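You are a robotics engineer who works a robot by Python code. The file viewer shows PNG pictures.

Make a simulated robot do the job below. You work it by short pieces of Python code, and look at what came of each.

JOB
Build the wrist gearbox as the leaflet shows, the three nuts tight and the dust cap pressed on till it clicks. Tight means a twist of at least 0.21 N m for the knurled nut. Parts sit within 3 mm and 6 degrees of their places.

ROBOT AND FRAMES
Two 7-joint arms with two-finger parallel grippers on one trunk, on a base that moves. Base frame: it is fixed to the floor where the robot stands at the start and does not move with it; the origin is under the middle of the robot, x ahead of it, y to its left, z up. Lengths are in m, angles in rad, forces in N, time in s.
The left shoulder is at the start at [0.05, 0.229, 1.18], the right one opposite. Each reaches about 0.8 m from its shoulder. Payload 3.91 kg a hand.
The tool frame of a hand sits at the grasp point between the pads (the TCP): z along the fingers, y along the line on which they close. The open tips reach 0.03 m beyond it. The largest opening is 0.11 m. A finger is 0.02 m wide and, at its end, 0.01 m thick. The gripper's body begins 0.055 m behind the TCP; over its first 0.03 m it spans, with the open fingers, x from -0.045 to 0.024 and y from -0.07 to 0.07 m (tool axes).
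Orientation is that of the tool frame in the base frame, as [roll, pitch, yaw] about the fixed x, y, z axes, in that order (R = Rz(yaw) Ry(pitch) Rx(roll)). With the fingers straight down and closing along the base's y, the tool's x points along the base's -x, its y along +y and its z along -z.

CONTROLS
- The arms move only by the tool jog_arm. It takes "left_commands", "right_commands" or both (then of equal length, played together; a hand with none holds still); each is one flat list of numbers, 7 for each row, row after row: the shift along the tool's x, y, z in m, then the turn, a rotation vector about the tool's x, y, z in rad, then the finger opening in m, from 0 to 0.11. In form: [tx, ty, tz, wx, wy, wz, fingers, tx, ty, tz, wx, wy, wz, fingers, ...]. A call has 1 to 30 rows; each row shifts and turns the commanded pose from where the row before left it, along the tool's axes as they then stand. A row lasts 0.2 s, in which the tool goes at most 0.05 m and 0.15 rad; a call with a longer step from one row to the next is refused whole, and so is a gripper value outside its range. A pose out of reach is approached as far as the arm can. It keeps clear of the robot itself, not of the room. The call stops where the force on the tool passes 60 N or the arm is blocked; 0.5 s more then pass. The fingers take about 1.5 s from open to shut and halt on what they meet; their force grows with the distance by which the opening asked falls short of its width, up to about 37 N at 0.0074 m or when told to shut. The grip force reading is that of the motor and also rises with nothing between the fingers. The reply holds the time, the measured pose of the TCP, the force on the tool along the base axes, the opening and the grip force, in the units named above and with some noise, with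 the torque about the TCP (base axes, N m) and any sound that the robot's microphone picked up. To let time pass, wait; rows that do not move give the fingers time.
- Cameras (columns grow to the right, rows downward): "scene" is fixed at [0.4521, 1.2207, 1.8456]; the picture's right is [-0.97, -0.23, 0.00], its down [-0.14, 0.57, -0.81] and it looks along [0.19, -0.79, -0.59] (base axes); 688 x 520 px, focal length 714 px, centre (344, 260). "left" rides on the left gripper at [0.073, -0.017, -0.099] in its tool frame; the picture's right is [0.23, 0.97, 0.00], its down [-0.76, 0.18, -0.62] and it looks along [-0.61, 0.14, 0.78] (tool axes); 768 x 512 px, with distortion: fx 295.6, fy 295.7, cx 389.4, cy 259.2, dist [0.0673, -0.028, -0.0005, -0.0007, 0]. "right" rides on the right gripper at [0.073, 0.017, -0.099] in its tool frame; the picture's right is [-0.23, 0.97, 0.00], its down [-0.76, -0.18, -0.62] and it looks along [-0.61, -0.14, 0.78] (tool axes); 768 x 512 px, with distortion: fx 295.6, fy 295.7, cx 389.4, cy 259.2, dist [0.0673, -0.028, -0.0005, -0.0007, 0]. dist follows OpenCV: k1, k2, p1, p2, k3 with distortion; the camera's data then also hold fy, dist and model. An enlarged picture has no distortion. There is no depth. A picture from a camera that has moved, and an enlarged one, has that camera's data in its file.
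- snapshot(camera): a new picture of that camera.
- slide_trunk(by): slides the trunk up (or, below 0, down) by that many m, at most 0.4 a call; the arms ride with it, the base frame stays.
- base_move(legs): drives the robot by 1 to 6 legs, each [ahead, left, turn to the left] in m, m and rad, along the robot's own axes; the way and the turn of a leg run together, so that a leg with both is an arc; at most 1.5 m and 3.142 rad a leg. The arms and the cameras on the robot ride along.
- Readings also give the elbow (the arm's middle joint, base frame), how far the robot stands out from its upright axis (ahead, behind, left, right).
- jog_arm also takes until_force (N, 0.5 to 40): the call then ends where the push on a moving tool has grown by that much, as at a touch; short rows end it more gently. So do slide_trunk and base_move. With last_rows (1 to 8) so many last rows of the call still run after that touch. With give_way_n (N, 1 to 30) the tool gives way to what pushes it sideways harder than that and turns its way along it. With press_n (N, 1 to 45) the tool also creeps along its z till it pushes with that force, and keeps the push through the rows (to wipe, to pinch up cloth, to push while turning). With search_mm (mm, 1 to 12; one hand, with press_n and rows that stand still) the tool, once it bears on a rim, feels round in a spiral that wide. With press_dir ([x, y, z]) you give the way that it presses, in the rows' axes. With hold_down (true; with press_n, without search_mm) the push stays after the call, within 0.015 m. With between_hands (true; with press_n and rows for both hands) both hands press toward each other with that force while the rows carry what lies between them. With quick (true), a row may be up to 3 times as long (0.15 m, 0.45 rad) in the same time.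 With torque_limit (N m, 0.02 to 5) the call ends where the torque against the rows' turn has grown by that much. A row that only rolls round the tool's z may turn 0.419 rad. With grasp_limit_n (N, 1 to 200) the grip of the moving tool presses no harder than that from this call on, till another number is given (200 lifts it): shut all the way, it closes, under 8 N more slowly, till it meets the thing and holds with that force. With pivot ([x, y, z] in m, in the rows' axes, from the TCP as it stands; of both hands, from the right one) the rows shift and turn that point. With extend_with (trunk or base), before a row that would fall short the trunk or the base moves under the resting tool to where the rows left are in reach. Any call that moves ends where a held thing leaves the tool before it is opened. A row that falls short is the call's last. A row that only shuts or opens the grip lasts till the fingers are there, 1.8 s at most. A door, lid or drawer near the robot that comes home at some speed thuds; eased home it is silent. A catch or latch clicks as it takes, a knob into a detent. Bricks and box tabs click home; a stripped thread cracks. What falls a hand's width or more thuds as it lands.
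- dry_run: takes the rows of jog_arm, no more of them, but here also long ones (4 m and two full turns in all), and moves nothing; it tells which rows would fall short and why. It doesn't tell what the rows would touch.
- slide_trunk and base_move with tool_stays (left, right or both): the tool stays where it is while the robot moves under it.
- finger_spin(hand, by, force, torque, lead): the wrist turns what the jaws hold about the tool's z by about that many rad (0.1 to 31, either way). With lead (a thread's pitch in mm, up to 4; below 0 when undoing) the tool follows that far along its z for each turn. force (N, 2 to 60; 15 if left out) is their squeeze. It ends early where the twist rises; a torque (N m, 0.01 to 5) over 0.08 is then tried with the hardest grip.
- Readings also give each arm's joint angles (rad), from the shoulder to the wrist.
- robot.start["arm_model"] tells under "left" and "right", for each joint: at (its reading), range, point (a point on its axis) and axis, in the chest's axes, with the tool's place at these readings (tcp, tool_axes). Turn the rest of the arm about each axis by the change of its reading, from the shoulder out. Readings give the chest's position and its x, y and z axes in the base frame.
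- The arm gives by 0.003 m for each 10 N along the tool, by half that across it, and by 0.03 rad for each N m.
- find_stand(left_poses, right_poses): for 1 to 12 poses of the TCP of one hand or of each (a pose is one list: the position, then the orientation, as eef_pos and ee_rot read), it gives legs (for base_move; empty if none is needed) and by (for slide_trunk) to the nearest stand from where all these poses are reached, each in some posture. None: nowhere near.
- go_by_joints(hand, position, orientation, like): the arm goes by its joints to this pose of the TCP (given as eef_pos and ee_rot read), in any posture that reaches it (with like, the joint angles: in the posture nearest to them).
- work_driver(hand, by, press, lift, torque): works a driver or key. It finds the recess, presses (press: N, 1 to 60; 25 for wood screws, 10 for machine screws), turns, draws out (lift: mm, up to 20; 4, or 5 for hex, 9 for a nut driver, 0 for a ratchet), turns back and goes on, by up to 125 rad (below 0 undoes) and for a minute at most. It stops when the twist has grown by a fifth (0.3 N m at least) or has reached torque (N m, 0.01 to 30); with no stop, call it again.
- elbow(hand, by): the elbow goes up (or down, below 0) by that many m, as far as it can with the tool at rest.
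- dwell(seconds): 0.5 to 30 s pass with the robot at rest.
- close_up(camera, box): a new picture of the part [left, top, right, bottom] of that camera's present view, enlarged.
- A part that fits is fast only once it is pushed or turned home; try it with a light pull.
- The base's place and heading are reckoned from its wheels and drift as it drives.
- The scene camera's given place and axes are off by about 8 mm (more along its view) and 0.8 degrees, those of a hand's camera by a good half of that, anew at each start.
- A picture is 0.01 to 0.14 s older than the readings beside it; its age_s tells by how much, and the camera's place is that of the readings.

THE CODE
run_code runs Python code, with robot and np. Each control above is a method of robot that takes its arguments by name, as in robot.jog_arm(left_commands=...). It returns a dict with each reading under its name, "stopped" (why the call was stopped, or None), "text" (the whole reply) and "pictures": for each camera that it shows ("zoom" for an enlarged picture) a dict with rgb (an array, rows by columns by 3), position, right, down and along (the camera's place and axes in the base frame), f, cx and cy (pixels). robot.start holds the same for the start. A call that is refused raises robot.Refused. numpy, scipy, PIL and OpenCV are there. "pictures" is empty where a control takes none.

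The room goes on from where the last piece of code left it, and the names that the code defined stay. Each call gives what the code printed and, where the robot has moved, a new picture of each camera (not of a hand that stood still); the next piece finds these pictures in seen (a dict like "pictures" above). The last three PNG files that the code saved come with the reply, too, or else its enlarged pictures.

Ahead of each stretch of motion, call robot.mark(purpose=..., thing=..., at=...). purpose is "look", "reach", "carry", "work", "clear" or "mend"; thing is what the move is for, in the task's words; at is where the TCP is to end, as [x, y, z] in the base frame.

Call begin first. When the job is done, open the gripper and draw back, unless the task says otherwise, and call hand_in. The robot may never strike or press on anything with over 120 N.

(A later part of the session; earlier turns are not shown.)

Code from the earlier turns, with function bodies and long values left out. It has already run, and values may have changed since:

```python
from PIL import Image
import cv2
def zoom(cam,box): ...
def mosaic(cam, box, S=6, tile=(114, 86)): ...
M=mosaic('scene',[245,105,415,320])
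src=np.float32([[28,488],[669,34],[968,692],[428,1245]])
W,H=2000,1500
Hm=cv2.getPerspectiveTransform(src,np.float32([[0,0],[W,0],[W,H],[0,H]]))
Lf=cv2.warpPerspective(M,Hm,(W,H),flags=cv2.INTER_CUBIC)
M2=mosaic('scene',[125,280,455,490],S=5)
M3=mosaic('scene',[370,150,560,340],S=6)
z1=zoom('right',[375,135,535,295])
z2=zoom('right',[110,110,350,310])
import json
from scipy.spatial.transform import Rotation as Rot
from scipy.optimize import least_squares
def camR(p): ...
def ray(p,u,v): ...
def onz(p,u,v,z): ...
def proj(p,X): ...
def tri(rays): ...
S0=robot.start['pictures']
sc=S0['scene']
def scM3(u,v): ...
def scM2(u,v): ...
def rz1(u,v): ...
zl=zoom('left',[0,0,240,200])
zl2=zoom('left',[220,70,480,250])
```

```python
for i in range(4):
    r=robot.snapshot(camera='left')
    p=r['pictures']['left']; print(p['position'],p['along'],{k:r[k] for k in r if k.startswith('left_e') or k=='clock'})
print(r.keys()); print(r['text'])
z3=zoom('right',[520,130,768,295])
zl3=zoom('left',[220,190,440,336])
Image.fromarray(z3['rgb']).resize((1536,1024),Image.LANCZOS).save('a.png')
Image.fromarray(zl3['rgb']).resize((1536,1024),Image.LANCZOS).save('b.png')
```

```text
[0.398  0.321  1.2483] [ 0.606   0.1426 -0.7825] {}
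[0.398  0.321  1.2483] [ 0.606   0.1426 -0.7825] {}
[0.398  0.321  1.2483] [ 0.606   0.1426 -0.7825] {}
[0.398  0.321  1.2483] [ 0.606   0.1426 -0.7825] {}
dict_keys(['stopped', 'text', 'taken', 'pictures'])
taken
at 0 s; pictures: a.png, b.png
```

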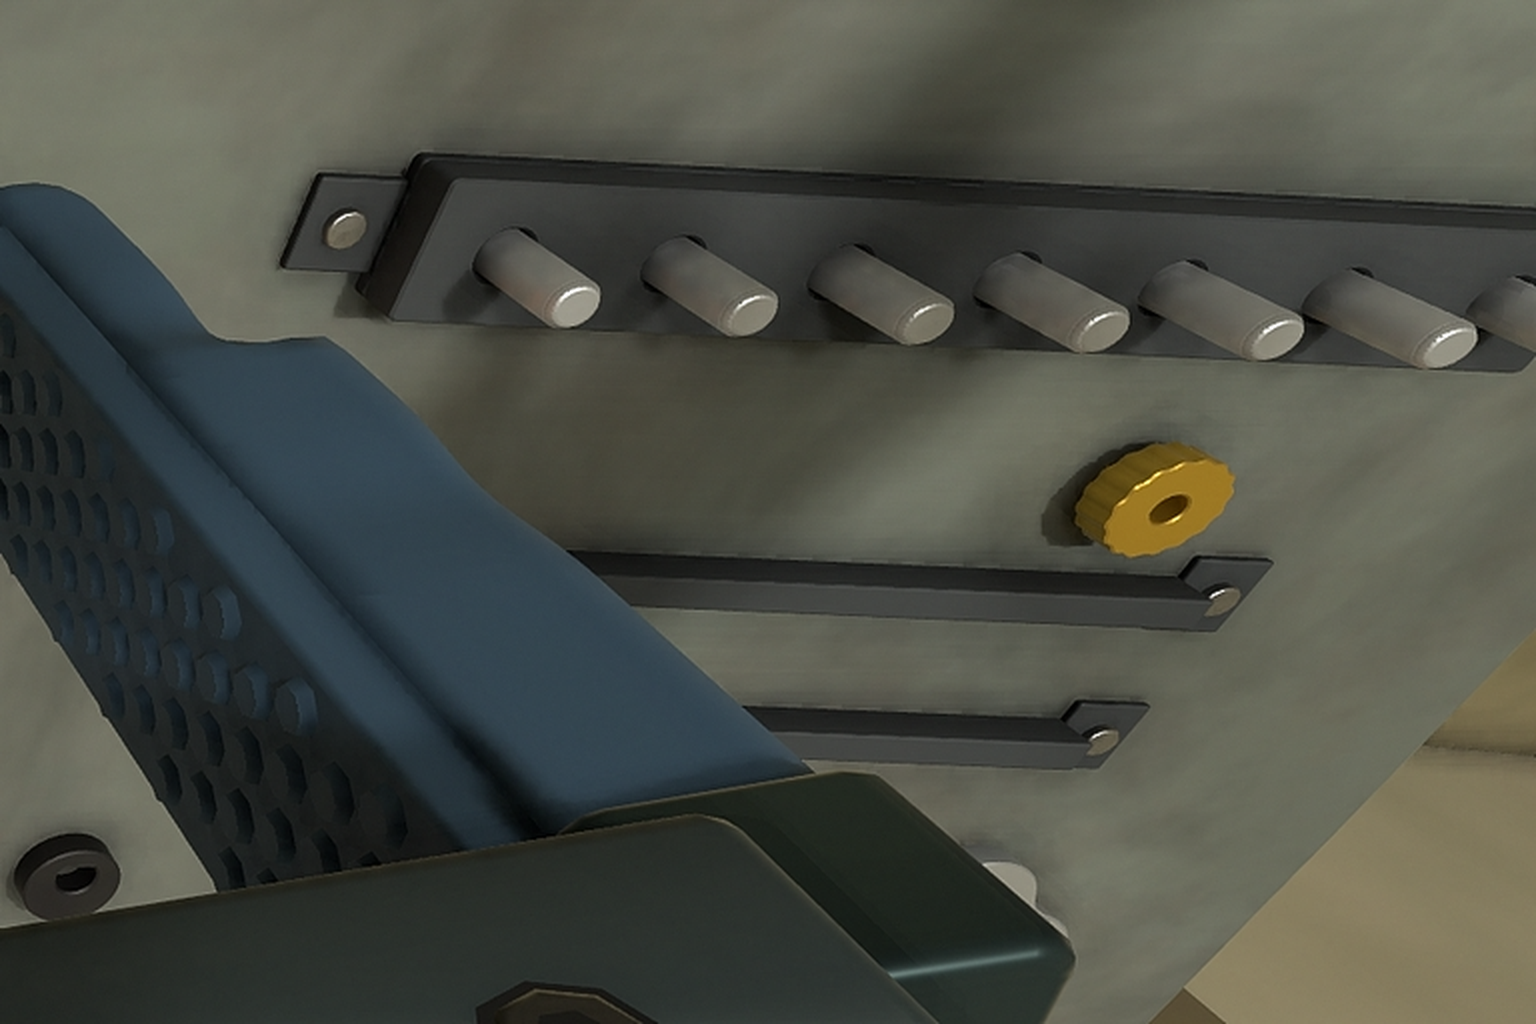

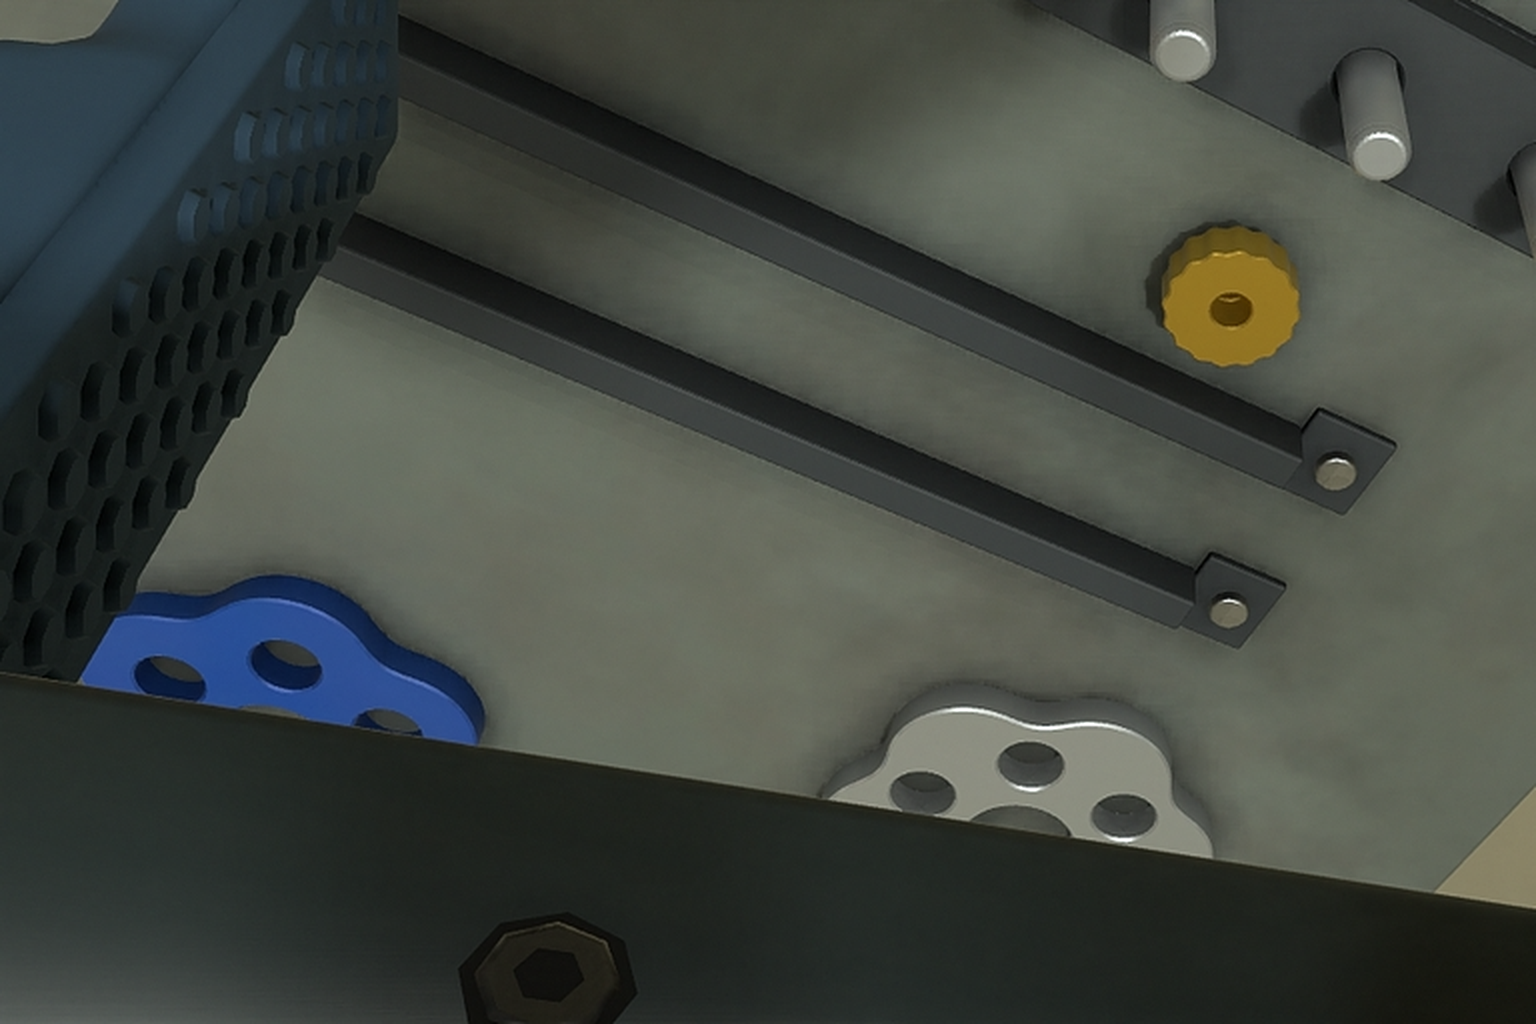

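```python
OBS=[]  # (cam, viewid, pic, name, u, v, sigma_px)
def virt(base,x0,y0,S):
    q={k:base[k] for k in ('position','right','down','along')}
    q.update(f=base['f']*S,cx=(base['cx']-x0)*S,cy=(base['cy']-y0)*S); return q
def up2(z,k=2):
    q={kk:z[kk] for kk in ('position','right','down','along')}
    q.update(f=z['f']*k,cx=(z['cx']+.5)*k-.5,cy=(z['cy']+.5)*k-.5); return q
vM2=virt(sc,125,280,5); vM3=virt(sc,370,150,6)
def add(cam,view,pic,d,s=1.5):
    for n,(u,v) in d.items(): OBS.append((cam,view,pic,n,u,v,s))
add('scene','s',vM3,dict(ha=(232,806),hb=(264,889),hg=(314,746),hf=(445,752),hc=(391,933),shaft=(388,792),studA=(180,625),studB=(428,848),rivL=(249,1037),ycam=(948,288),bearing=(416,117),nut2=(408,377)))
add('scene','s',vM2,dict(bcam=(1078,195),p1=(1529,345),p2=(1484,411),p3=(1435,482),p4=(1384,556),p5=(1332,633),p6=(1277,714),p7=(1219,800),r2=(1168,956),r3=(956,799),r4=(833,742),r5=(1312,325),nut1=(1110,721),rivL=(1432,214),g1=(704,623),g2=(643,674),g3=(682,564),b1=(836,280),b2=(828,229),b3=(773,313)))
add('right','r0',up2(z1),dict(ha=(779,675),hb=(940,588),hc=(987,424),hd=(864,304),he=(663,338),hf=(556,491),hg=(615,636),shaft=(786,541),studA=(751,903),studC=(523,457),rivR=(337,462),bcam=(1238,877),r1=(1520,210)))
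add('right','r0',up2(z2),dict(ycam=(275,274),bearing=(532,911)))
add('right','r0',up2(z3),dict(r1=(346,230),p1=(577,306),p2=(755,315),p3=(930,323),p4=(1105,330),p5=(1279,339),p6=(1451,347),nut1=(1169,509),r3=(1222,601),r4=(1102,742)))
add('left','l0',up2(zl),dict(he=(92,161),hd=(379,247),hg=(170,586),ha=(424,732),hb=(604,699),shaft=(258,499),studB=(503,536),studA=(133,919),rivL=(929,724),r1=(1244,537),r5=(1253,915)))
add('left','l0',up2(zl2),dict(r1=(121,181),p1=(215,323),p2=(431,435),p3=(633,537),p4=(821,632),p5=(995,720),p6=(1157,803),p7=(1309,880),r2=(1388,848),nut1=(1035,931),r5=(132,620)))
add('left','l0',up2(zl3),dict(nut1=(1231,309),r3=(1335,472),r4=(1228,612),g1=(1031,765),g2=(1124,817),g3=(923,792),b1=(285,664),b2=(170,678)))
CE={c:np.zeros(6) for c in ('scene','left','right')}
def corr(p,e):
    R=camR(p); R2=R@Rot.from_rotvec(e[3:]).as_matrix()
    q=dict(p); q['position']=np.array(p['position'])+R@e[:3]; q['right'],q['down'],q['along']=R2.T; return q
PT={}
def BA(extra=None,verbose=True):
    names=sorted({o[3] for o in OBS}); 
    names=[n for n in names if len({o[1] for o in OBS if o[3]==n})>=2]
    X0=[]
    for n in names:
        X0.append(PT[n] if n in PT else tri([ray(corr(o[2],CE[o[0]]),o[4],o[5]) for o in OBS if o[3]==n])[0])
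    idx={n:i for i,n in enumerate(names)}
    ob=[o for o in OBS if o[3] in idx]
    cams=['scene','left','right']
    groups={}
    for o in ob: groups.setdefault(id(o[2]),[]).append(o)
    def res(x):
        E=dict(zip(cams,x[:18].reshape(3,6))); X=x[18:].reshape(-1,3); r=[]
        for g in groups.values():
            uv=proj(corr(g[0][2],E[g[0][0]]),X[[idx[o[3]] for o in g]])
            r.append(((uv-np.array([[o[4],o[5]] for o in g]))/np.array([[o[6]] for o in g])).ravel())
        r.append(E['scene']/np.array([.005,.005,.01,.008,.008,.008]))
        for c in ('left','right'): r.append(E[c]/np.array([.003,.003,.004,.005,.005,.005]))
        if extra: r.append(np.array(extra({n:X[i] for n,i in idx.items()},E)))
        return np.concatenate(r)
    s=least_squares(res,np.r_[np.concatenate([CE[c] for c in cams]),np.ravel(X0)],x_scale=1e-3,loss='soft_l1')
    for c,e in zip(cams,s.x[:18].reshape(3,6)): CE[c]=e
    for n,i in idx.items(): PT[n]=s.x[18:].reshape(-1,3)[i]
    if verbose:
        print('cost',s.cost,len(s.fun)); 
        for c in cams: print(c,CE[c])
        for o in ob:
            d=proj(corr(o[2],CE[o[0]]),PT[o[3]])[0]-[o[4],o[5]]
            if np.linalg.norm(d)>2.5*o[6]: print('res',o[1],o[3],d)
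    return s
def flat(P,E):
    r=[]
    for grp,sg in ((['ha','hb','hc','hd','he','hf','hg'],2e-4),(['p%d'%i for i in range(1,8)],3e-4),(['r1','r2','r3','r4','r5'],2e-4),(['studA','studB'],2e-4)):
        zs=np.array([P[n][2] for n in grp if n in P]); r+=list((zs-zs.mean())/sg)
    return r
s=BA(flat)
for n in sorted(PT): print(n,PT[n])
```

```text
cost 8.098281194879103 205
scene [ 0.0002  0.0014  0.0066 -0.0029  0.0037 -0.0028]
left [ 0.0017 -0.0005  0.0008 -0.0018  0.0022  0.0015]
right [-0.0012  0.0017 -0.001  -0.0018  0.      0.0011]
b1 [0.8014 0.1888 0.8651]
b2 [0.8133 0.1602 0.865 ]
bcam [0.7184 0.1135 0.8637]
bearing [ 0.5998 -0.5763  0.8651]
g1 [0.7942 0.378  0.8656]
g2 [0.8079 0.4061 0.8657]
g3 [0.8114 0.3521 0.8651]
ha [ 0.5976 -0.0208  0.8766]
hb [0.5789 0.0242 0.8766]
hc [0.5315 0.0379 0.8766]
hd [0.4918 0.0096 0.8766]
he [ 0.4892 -0.0393  0.8766]
hf [ 0.5257 -0.072   0.8766]
hg [ 0.574  -0.0637  0.8767]
nut1 [0.6397 0.3928 0.8711]
p1 [0.5203 0.2023 0.9042]
p2 [0.532  0.2428 0.9045]
p3 [0.5437 0.2834 0.9043]
p4 [0.5553 0.3241 0.9043]
p5 [0.5668 0.3646 0.9044]
p6 [0.5785 0.405  0.9044]
p7 [0.59   0.4456 0.9044]
r1 [0.5117 0.1699 0.8611]
r2 [0.6    0.4777 0.8611]
r3 [0.6853 0.4302 0.8611]
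r4 [0.734  0.4163 0.8611]
r5 [0.6093 0.1651 0.8611]
rivL [0.5728 0.0916 0.8651]
shaft [ 0.5415 -0.0173  0.896 ]
studA [ 0.6235 -0.0415  0.9388]
studB [0.5203 0.0658 0.9388]
ycam [ 0.3514 -0.4877  0.8592]
at 0 s; pictures: none, as the robot has not moved
```

```python
def ortho(p,rgb,c,z,half,res=0.0001):
    # top-down: up = +x, left = +y
    n=int(2*half/res); g=(np.arange(n)-(n-1)/2)*res
    X=c[0]-g[:,None]+0*g[None,:]; Y=c[1]-g[None,:]+0*g[:,None]
    uv=proj(p,np.stack([X.ravel(),Y.ravel(),np.full(X.size,z)],1)).astype(np.float32)
    return cv2.remap(rgb,uv[:,0].reshape(n,n),uv[:,1].reshape(n,n),cv2.INTER_CUBIC)
def cur(cam):
    return robot.snapshot(camera=cam)['pictures'][cam]
def zoom_at(cam,X,rad,base=None):
    b=base or cur(cam); pc=corr(b,CE[cam])
    pts=np.array(X)+rad*np.array([[1,0,0],[-1,0,0],[0,1,0],[0,-1,0],[.7,.7,0],[.7,-.7,0],[-.7,.7,0],[-.7,-.7,0]])
    uv=proj(pc,pts); lo=uv.min(0);hi=uv.max(0)
    Hh,Ww=b['rgb'].shape[:2]
    c=(lo+hi)/2; hw=np.maximum((hi-lo)/2,[Ww/12,Hh/12])
    box=[max(0,c[0]-hw[0]),max(0,c[1]-hw[1]),min(Ww,c[0]+hw[0]),min(Hh,c[1]+hw[1])]
    return zoom(cam,box)
def grid(im,c,half,res,step=0.01):
    im=im.copy(); n=im.shape[0]
    for k in range(int(np.ceil((c[0]-half)/step)),int((c[0]+half)/step)+1):
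        v=int(round((c[0]-k*step)/res+(n-1)/2)); cv2.line(im,(0,v),(12,v),(0,255,255),1); cv2.putText(im,'%.3f'%(k*step),(14,v+4),0,.4,(0,255,255))
    for k in range(int(np.ceil((c[1]-half)/step)),int(np.floor((c[1]+half)/step))+1):
        u=int(round((c[1]-k*step)/res+(n-1)/2)); cv2.line(im,(u,0),(u,12),(0,255,255),1); cv2.putText(im,'%.3f'%(k*step),(u-20,24+12*(k%2)),0,.4,(0,255,255))
    return im
def top(cam,c,z,half,n=700,g=True):
    zz=zoom_at(cam,[c[0],c[1],z],half); res=2*half/n
    im=ortho(corr(zz,CE[cam]),zz['rgb'],c,z,half+1e-9,res)
    return grid(im,c,half,res) if g else im
def save(name,*ims,cols=None):
    cols=cols or len(ims); ims=list(ims)
    h=max(i.shape[0] for i in ims); w=max(i.shape[1] for i in ims)
    ims=[np.pad(i,((0,h-i.shape[0]),(0,w-i.shape[1]),(0,0))) for i in ims]
    while len(ims)%cols: ims.append(np.zeros_like(ims[0]))
    Image.fromarray(np.vstack([np.hstack(ims[i:i+cols]) for i in range(0,len(ims),cols)])).save(name)
C=lambda p,cam: corr(p,CE[cam])
H=np.array([PT['h'+k] for k in 'abcdefg']); c0=H.mean(0); print(c0,np.linalg.norm(H-c0,axis=1),np.degrees(np.arctan2(*(H-c0)[:,[1,0]].T)))
for n in ('studA','studB'): d=PT[n]-c0; print(n,np.hypot(*d[:2]),np.degrees(np.arctan2(d[1],d[0])),d[2])
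cs=C(vM2,'scene')
for n,uv in dict(grey=(621,613),blue=(765,262),cover=(264,448),flange=(484,140)).items(): print(n,onz(cs,*uv,0.8652))
save('a.png',top('scene',onz(cs,621,613,.8652),.8652,.06),top('scene',onz(cs,765,262,.8652),.8652,.06))
save('b.png',top('scene',onz(cs,264,448,.8652),.8652,.11),top('right',c0,.8766,.11))
save('c.png',top('scene',PT['bcam'],.8645,.02,500),top('right',PT['bcam'],.8645,.02,500),top('right',PT['shaft'],.896,.012,500),top('scene',PT['ycam'],.8645,.025,500),top('right',PT['ycam'],.8645,.025,500),top('left',PT['shaft'],.896,.012,500),cols=3)
```

```text
[ 0.5412 -0.0177  0.8766] [0.0564 0.0564 0.0565 0.0565 0.0563 0.0564 0.0565] [  -3.1633   48.0846   99.8973  151.0586 -157.4892 -106.0131  -54.5519]
studA 0.08559550237078402 -16.095310973960064 0.06214908082266457
studB 0.08614158285475222 104.03438577639946 0.062150276880877375
grey [0.8252 0.3802 0.8652]
blue [0.8324 0.1855 0.8652]
cover [0.9864 0.3325 0.8652]
flange [0.9719 0.1398 0.8652]
at 0 s; pictures: a.png, b.png, c.png
```

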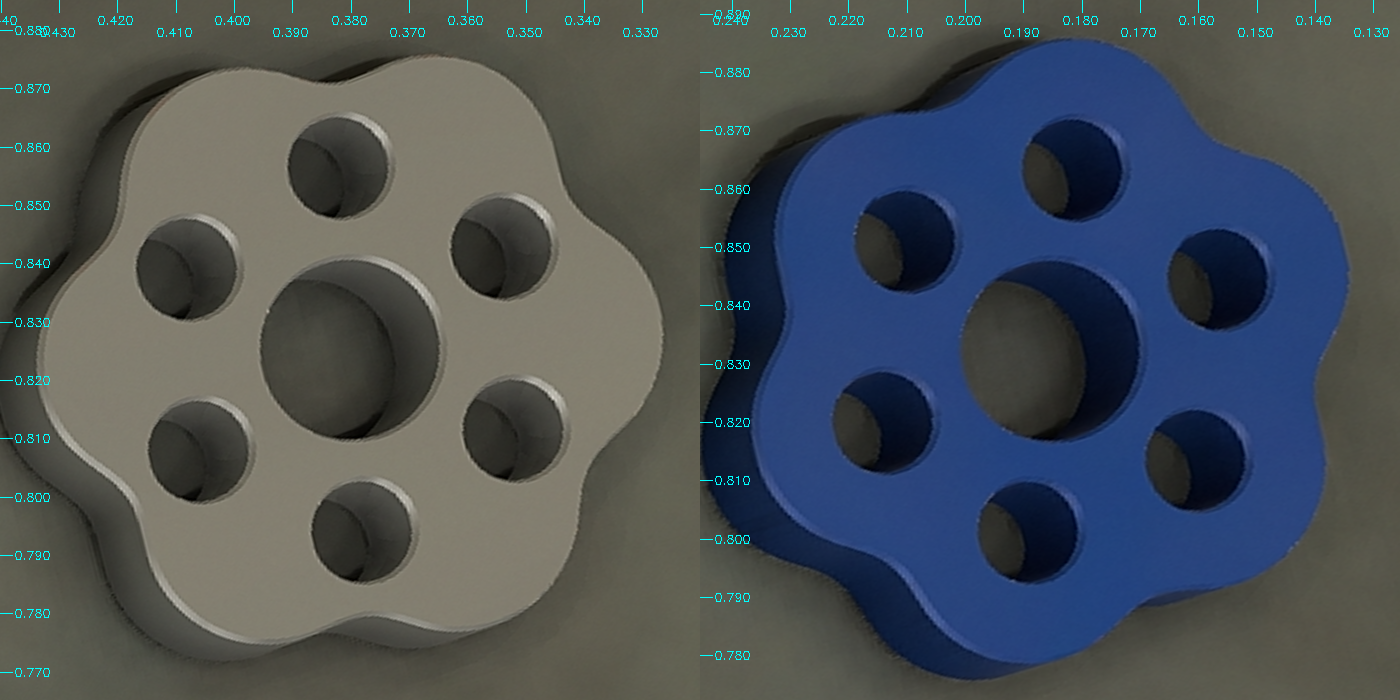

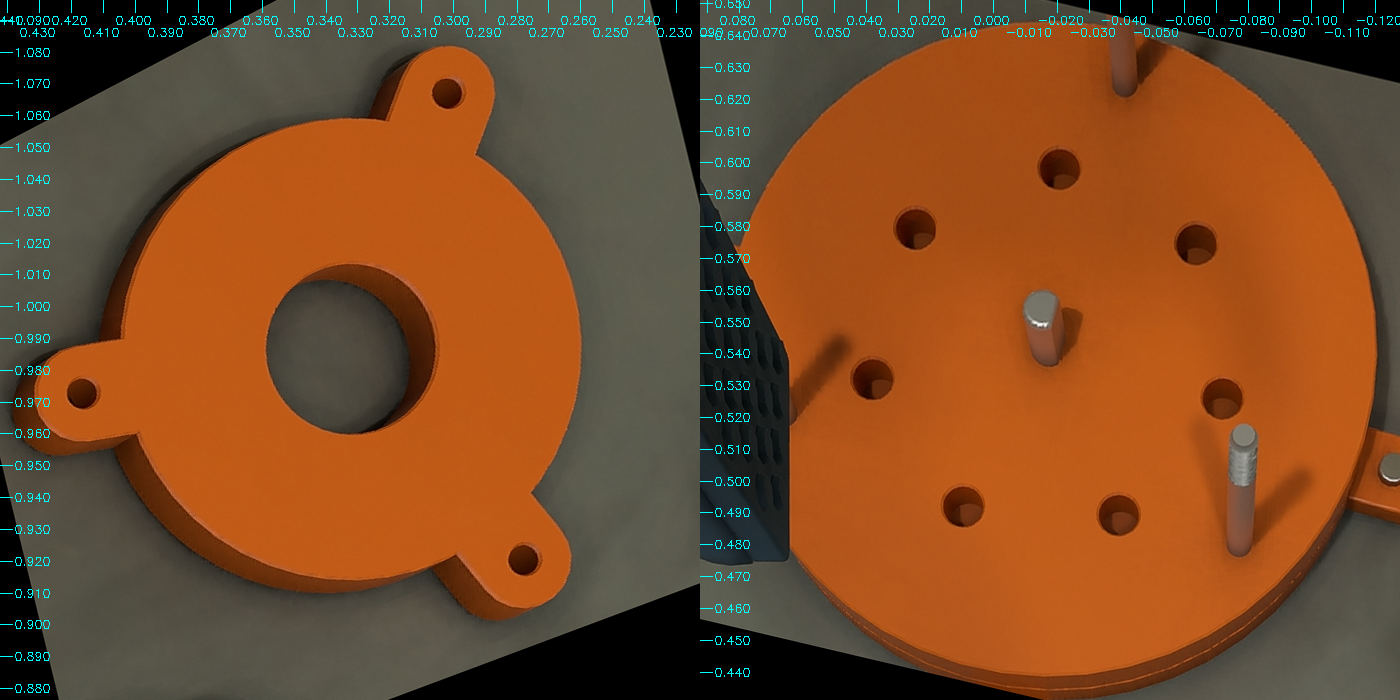

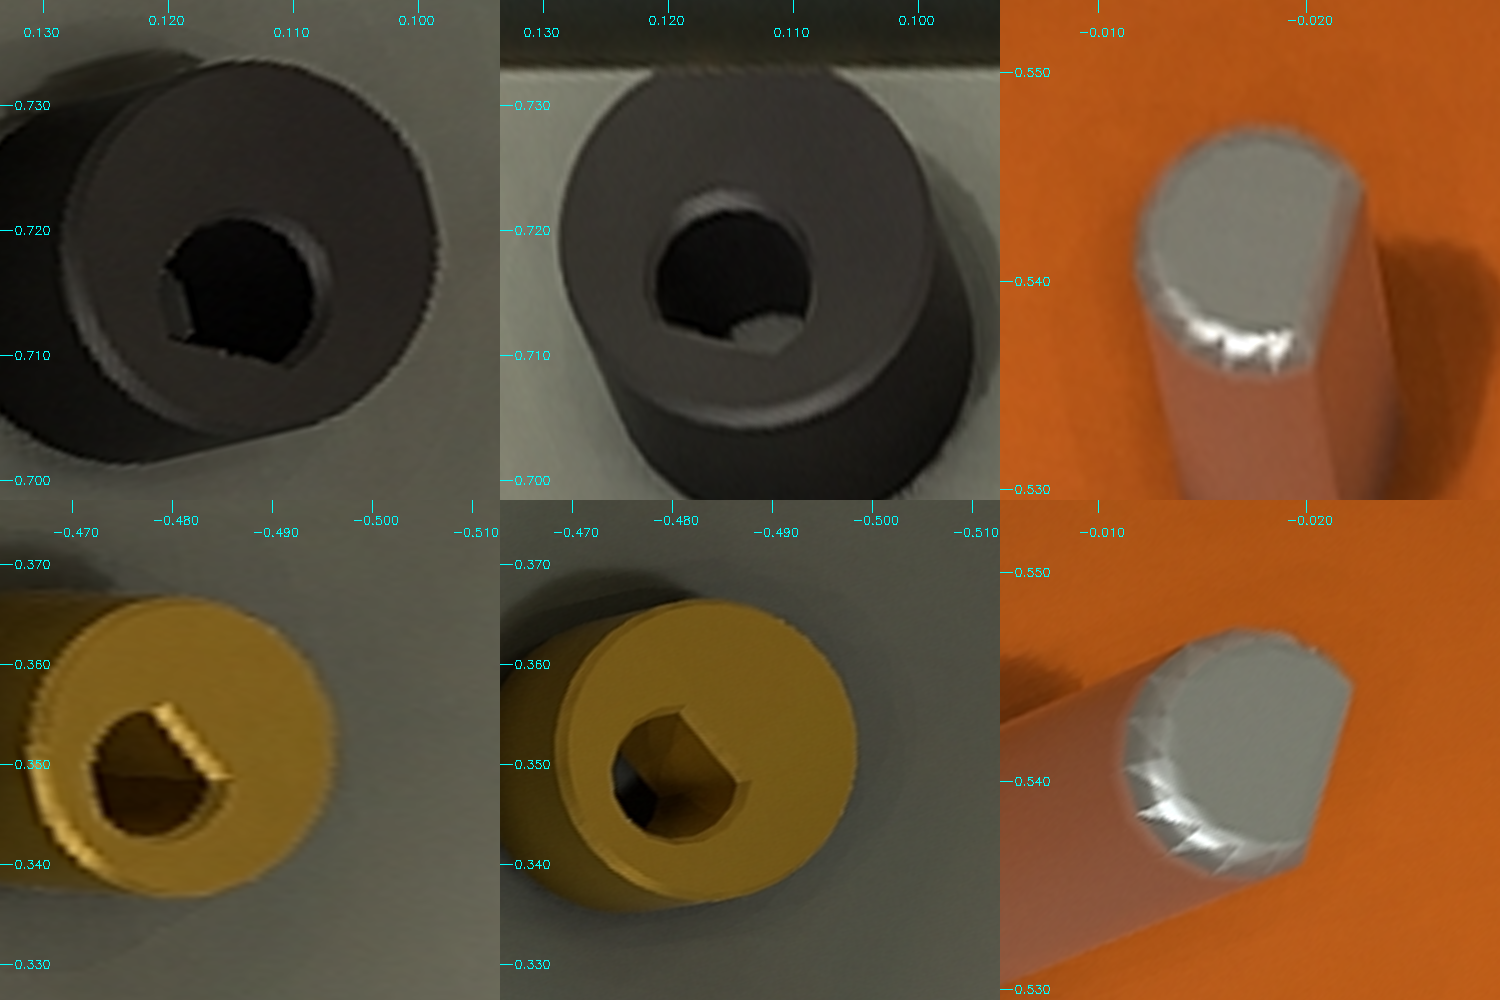

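```python
TH=np.radians(-16.0); U=np.array([np.cos(TH),np.sin(TH),0]); V=np.array([-np.sin(TH),np.cos(TH),0])
uv=lambda X:np.array([np.dot(X,U),np.dot(X,V),X[2]])
s0=C(sc,'scene'); r0=C(S0['right'],'right'); l0=C(S0['left'],'left')
ZT=0.856
for n,p,px in [('edge',r0,(45,84)),('edge',r0,(500,108)),('edge',l0,(532,201)),('farleft',s0,(79,386)),('leaf FL',s0,(316,312)),('leaf FR',s0,(406,221)),('leaf BL',s0,(243,284))]:
    print(n,uv(onz(p,*px,ZT)))
print('leaf',onz(s0,316,312,ZT),onz(s0,406,221,ZT))
for n,p,px in [('leg',r0,(561,78)),('leg',r0,(272,62)),('leg',l0,(429,100))]: print(n,uv(onz(p,*px,0)))
def ony(p,u,v,y):
    o,d=ray(p,u,v); return o+d*(y-o[1])/d[1]
for px in [(563,400),(565,440),(563,500),(643,230),(598,480),(650,430)]: print(px,ony(s0,*px,0),ony(s0,*px,0.08))
za=zoom('scene',[400,280,688,520]); zb=zoom('scene',[60,380,400,520])
save('a.png',za['rgb'],zb['rgb'])
DOWN=[np.pi,0,np.pi]
def P(x,y,z,yaw=0): return [x,y,z,np.pi,0,np.pi+yaw]
for nm,l,r in [('pins',[P(.59,.4456,.92,TH),P(.52,.2,.92,TH),P(.526,-.072,.92,TH),P(.574,-.064,.92,TH)],None),
  ('flange',[P(.96,.15,.93,TH)],None),('cover',[P(.92,.278,.89,TH)],None),('grey',[P(.825,.38,.89,TH)],None),
  ('right',None,[P(.6,-.576,.89,TH),P(.352,-.482,.89,TH),P(.54,-.018,.92,TH)]),
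  ('all',[P(.96,.15,.93,TH),P(.92,.278,.89,TH),P(.825,.38,.89,TH),P(.54,-.018,.92,TH)],[P(.6,-.576,.89,TH),P(.352,-.482,.89,TH),P(.54,-.018,.92,TH)])]:
    kw={}
    if l: kw['left_poses']=l
    if r: kw['right_poses']=r
    try: print(nm,robot.find_stand(**kw)['text'])
    except Exception as e: print(nm,e)
```

```text
edge [ 0.3727 -0.4374  0.856 ]
edge [0.3691 0.1684 0.856 ]
edge [0.371  0.7012 0.856 ]
farleft [0.9967 0.7105 0.856 ]
leaf FL [0.721  0.3052 0.856 ]
leaf FR [ 0.7078 -0.1134  0.856 ]
leaf BL [0.9132 0.3032 0.856 ]
leaf [0.7771 0.0946 0.856 ] [ 0.6491 -0.3041  0.856 ]
leg [0.4314 0.6621 0.    ]
leg [ 0.4314 -0.409   0.    ]
leg [0.4259 0.6674 0.    ]
(563, 400) [0.224  0.     0.6272] [0.239 0.08  0.707]
(565, 440) [0.196 0.    0.497] [0.2129 0.08   0.5854]
(563, 500) [0.1608 0.     0.2751] [0.18   0.08   0.3781]
(643, 230) [0.1635 0.     1.1017] [0.1825 0.08   1.1503]
(598, 480) [0.0957 0.     0.3769] [0.1192 0.08   0.4732]
(650, 430) [0.0239 0.     0.5799] [0.0521 0.08   0.6628]
pins legs: [[0.15, 0.0, 0.0]]
by: 0.0
flange legs: [[0.3, 0.3, 0.0], [0.0, 0.0, -1.571]]
by: -0.2
cover legs: [[0.225, 0.225, 0.0], [0.0, 0.0, -1.047]]
by: 0.0
grey legs: [[0.3, 0.15, 0.0], [0.0, 0.0, -0.262]]
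by: 0.0
right legs: [[0.15, -0.075, 0.0]]
by: 0.0
all legs: [[0.225, 0.0, 0.0], [0.0, 0.0, -0.524]]
by: -0.1
at 0 s; pictures: scene, a.png
```

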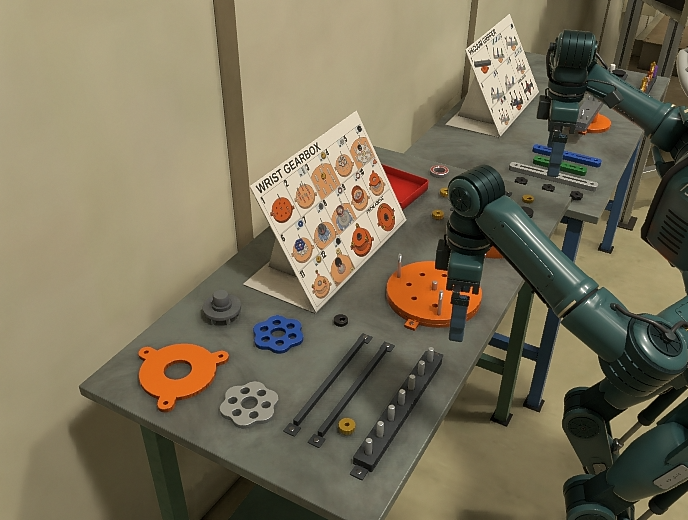

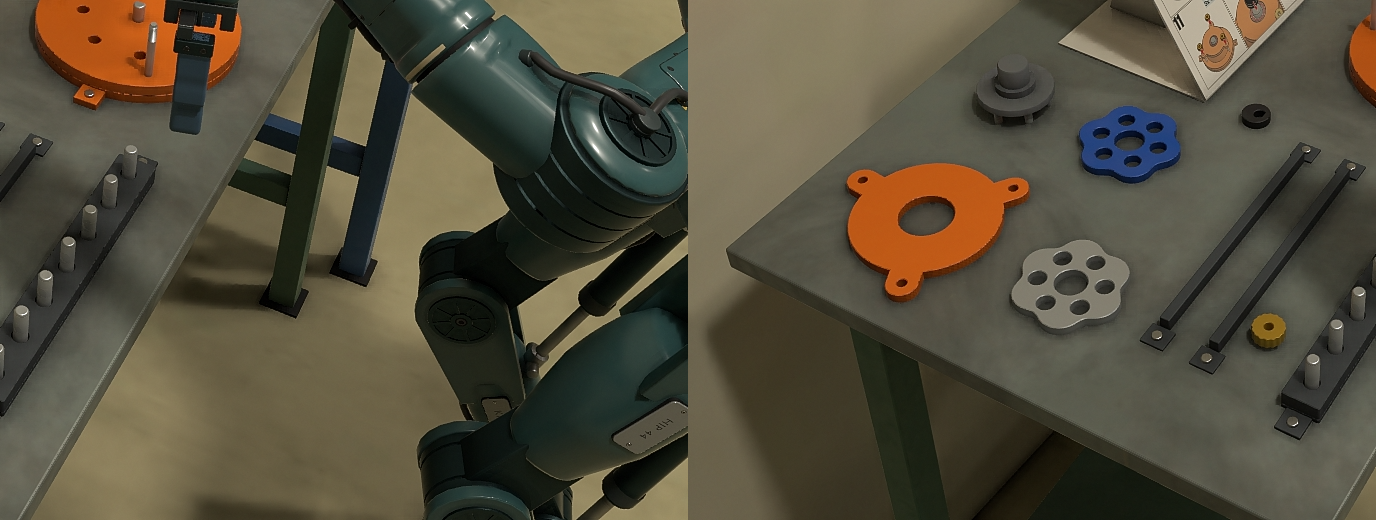

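```python
AM=robot.start['arm_model']
def fk(h,q):
    m=AM[h]; R=np.eye(3); t=np.zeros(3); pts=[]
    for i in range(7):
        p=np.array(m['point'][i]); a=np.array(m['axis'][i]); a=a/np.linalg.norm(a)
        pts.append(R@p+t)
        Ri=Rot.from_rotvec(a*(q[i]-m['at'][i])).as_matrix()
        t=R@(p-Ri@p)+t; R=R@Ri
    return R@np.array(m['tcp'])+t, R@np.array(m['tool_axes']).T, pts
def Rz(a): return Rot.from_euler('z',a).as_matrix()
RD=np.diag([-1.,1,-1])
def Rt(yaw,tilt=0):  # yaw: direction the camera looks along (deg); tilt>0: fingers lean away along that direction
    return Rz(np.radians(yaw))@Rot.from_euler('y',-np.radians(tilt)).as_matrix()@RD
def ik(h,p,R,chest,head,q0=None):
    Rc=Rz(head); pl=Rc.T@(np.array(p)-chest); Rl=Rc.T@R
    rg=np.array(AM[h]['range']); q0=np.array(AM[h]['at']) if q0 is None else np.array(q0)
    q0=np.clip(q0,rg[:,0]+.011,rg[:,1]-.011)
    def f(q):
        a,b,_=fk(h,q); return np.r_[(a-pl)*1000,Rot.from_matrix(b.T@Rl).as_rotvec()*300,(q-q0)*.3]
    s=least_squares(f,q0,bounds=(rg[:,0]+.01,rg[:,1]-.01)); return s.x,np.linalg.norm(s.fun[:6])
print(Rt(0,20)[:,2])
save('a.png',top('scene',(0.955,0.15),.885,.06),top('right',(0.45,-0.265),.895,.09))
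zf=zoom_at('scene',(0.96,0.145,.885),.055); save('b.png',cv2.resize(zf['rgb'],None,fx=2,fy=2,interpolation=cv2.INTER_CUBIC))
save('c.png',top('right',(0.365,-0.40),.870,.04,500),top('scene',(0.365,-0.40),.870,.04,500),top('right',PT['bearing'],.868,.04,500),top('scene',PT['bearing'],.868,.04,500),top('scene',PT['nut1'],.871,.04,500),top('left',PT['p1'],.9044,.02,500),cols=3)
s3=C(vM3,'scene')
print('nut2',onz(s3,408,377,.871),'nut3',onz(s3,455,243,.871))
```

```text
[ 0.342   0.     -0.9397]
nut2 [ 0.5733 -0.3382  0.871 ] nut3 [ 0.5673 -0.4546  0.871 ]
at 0 s; pictures: a.png, b.png, c.png
```

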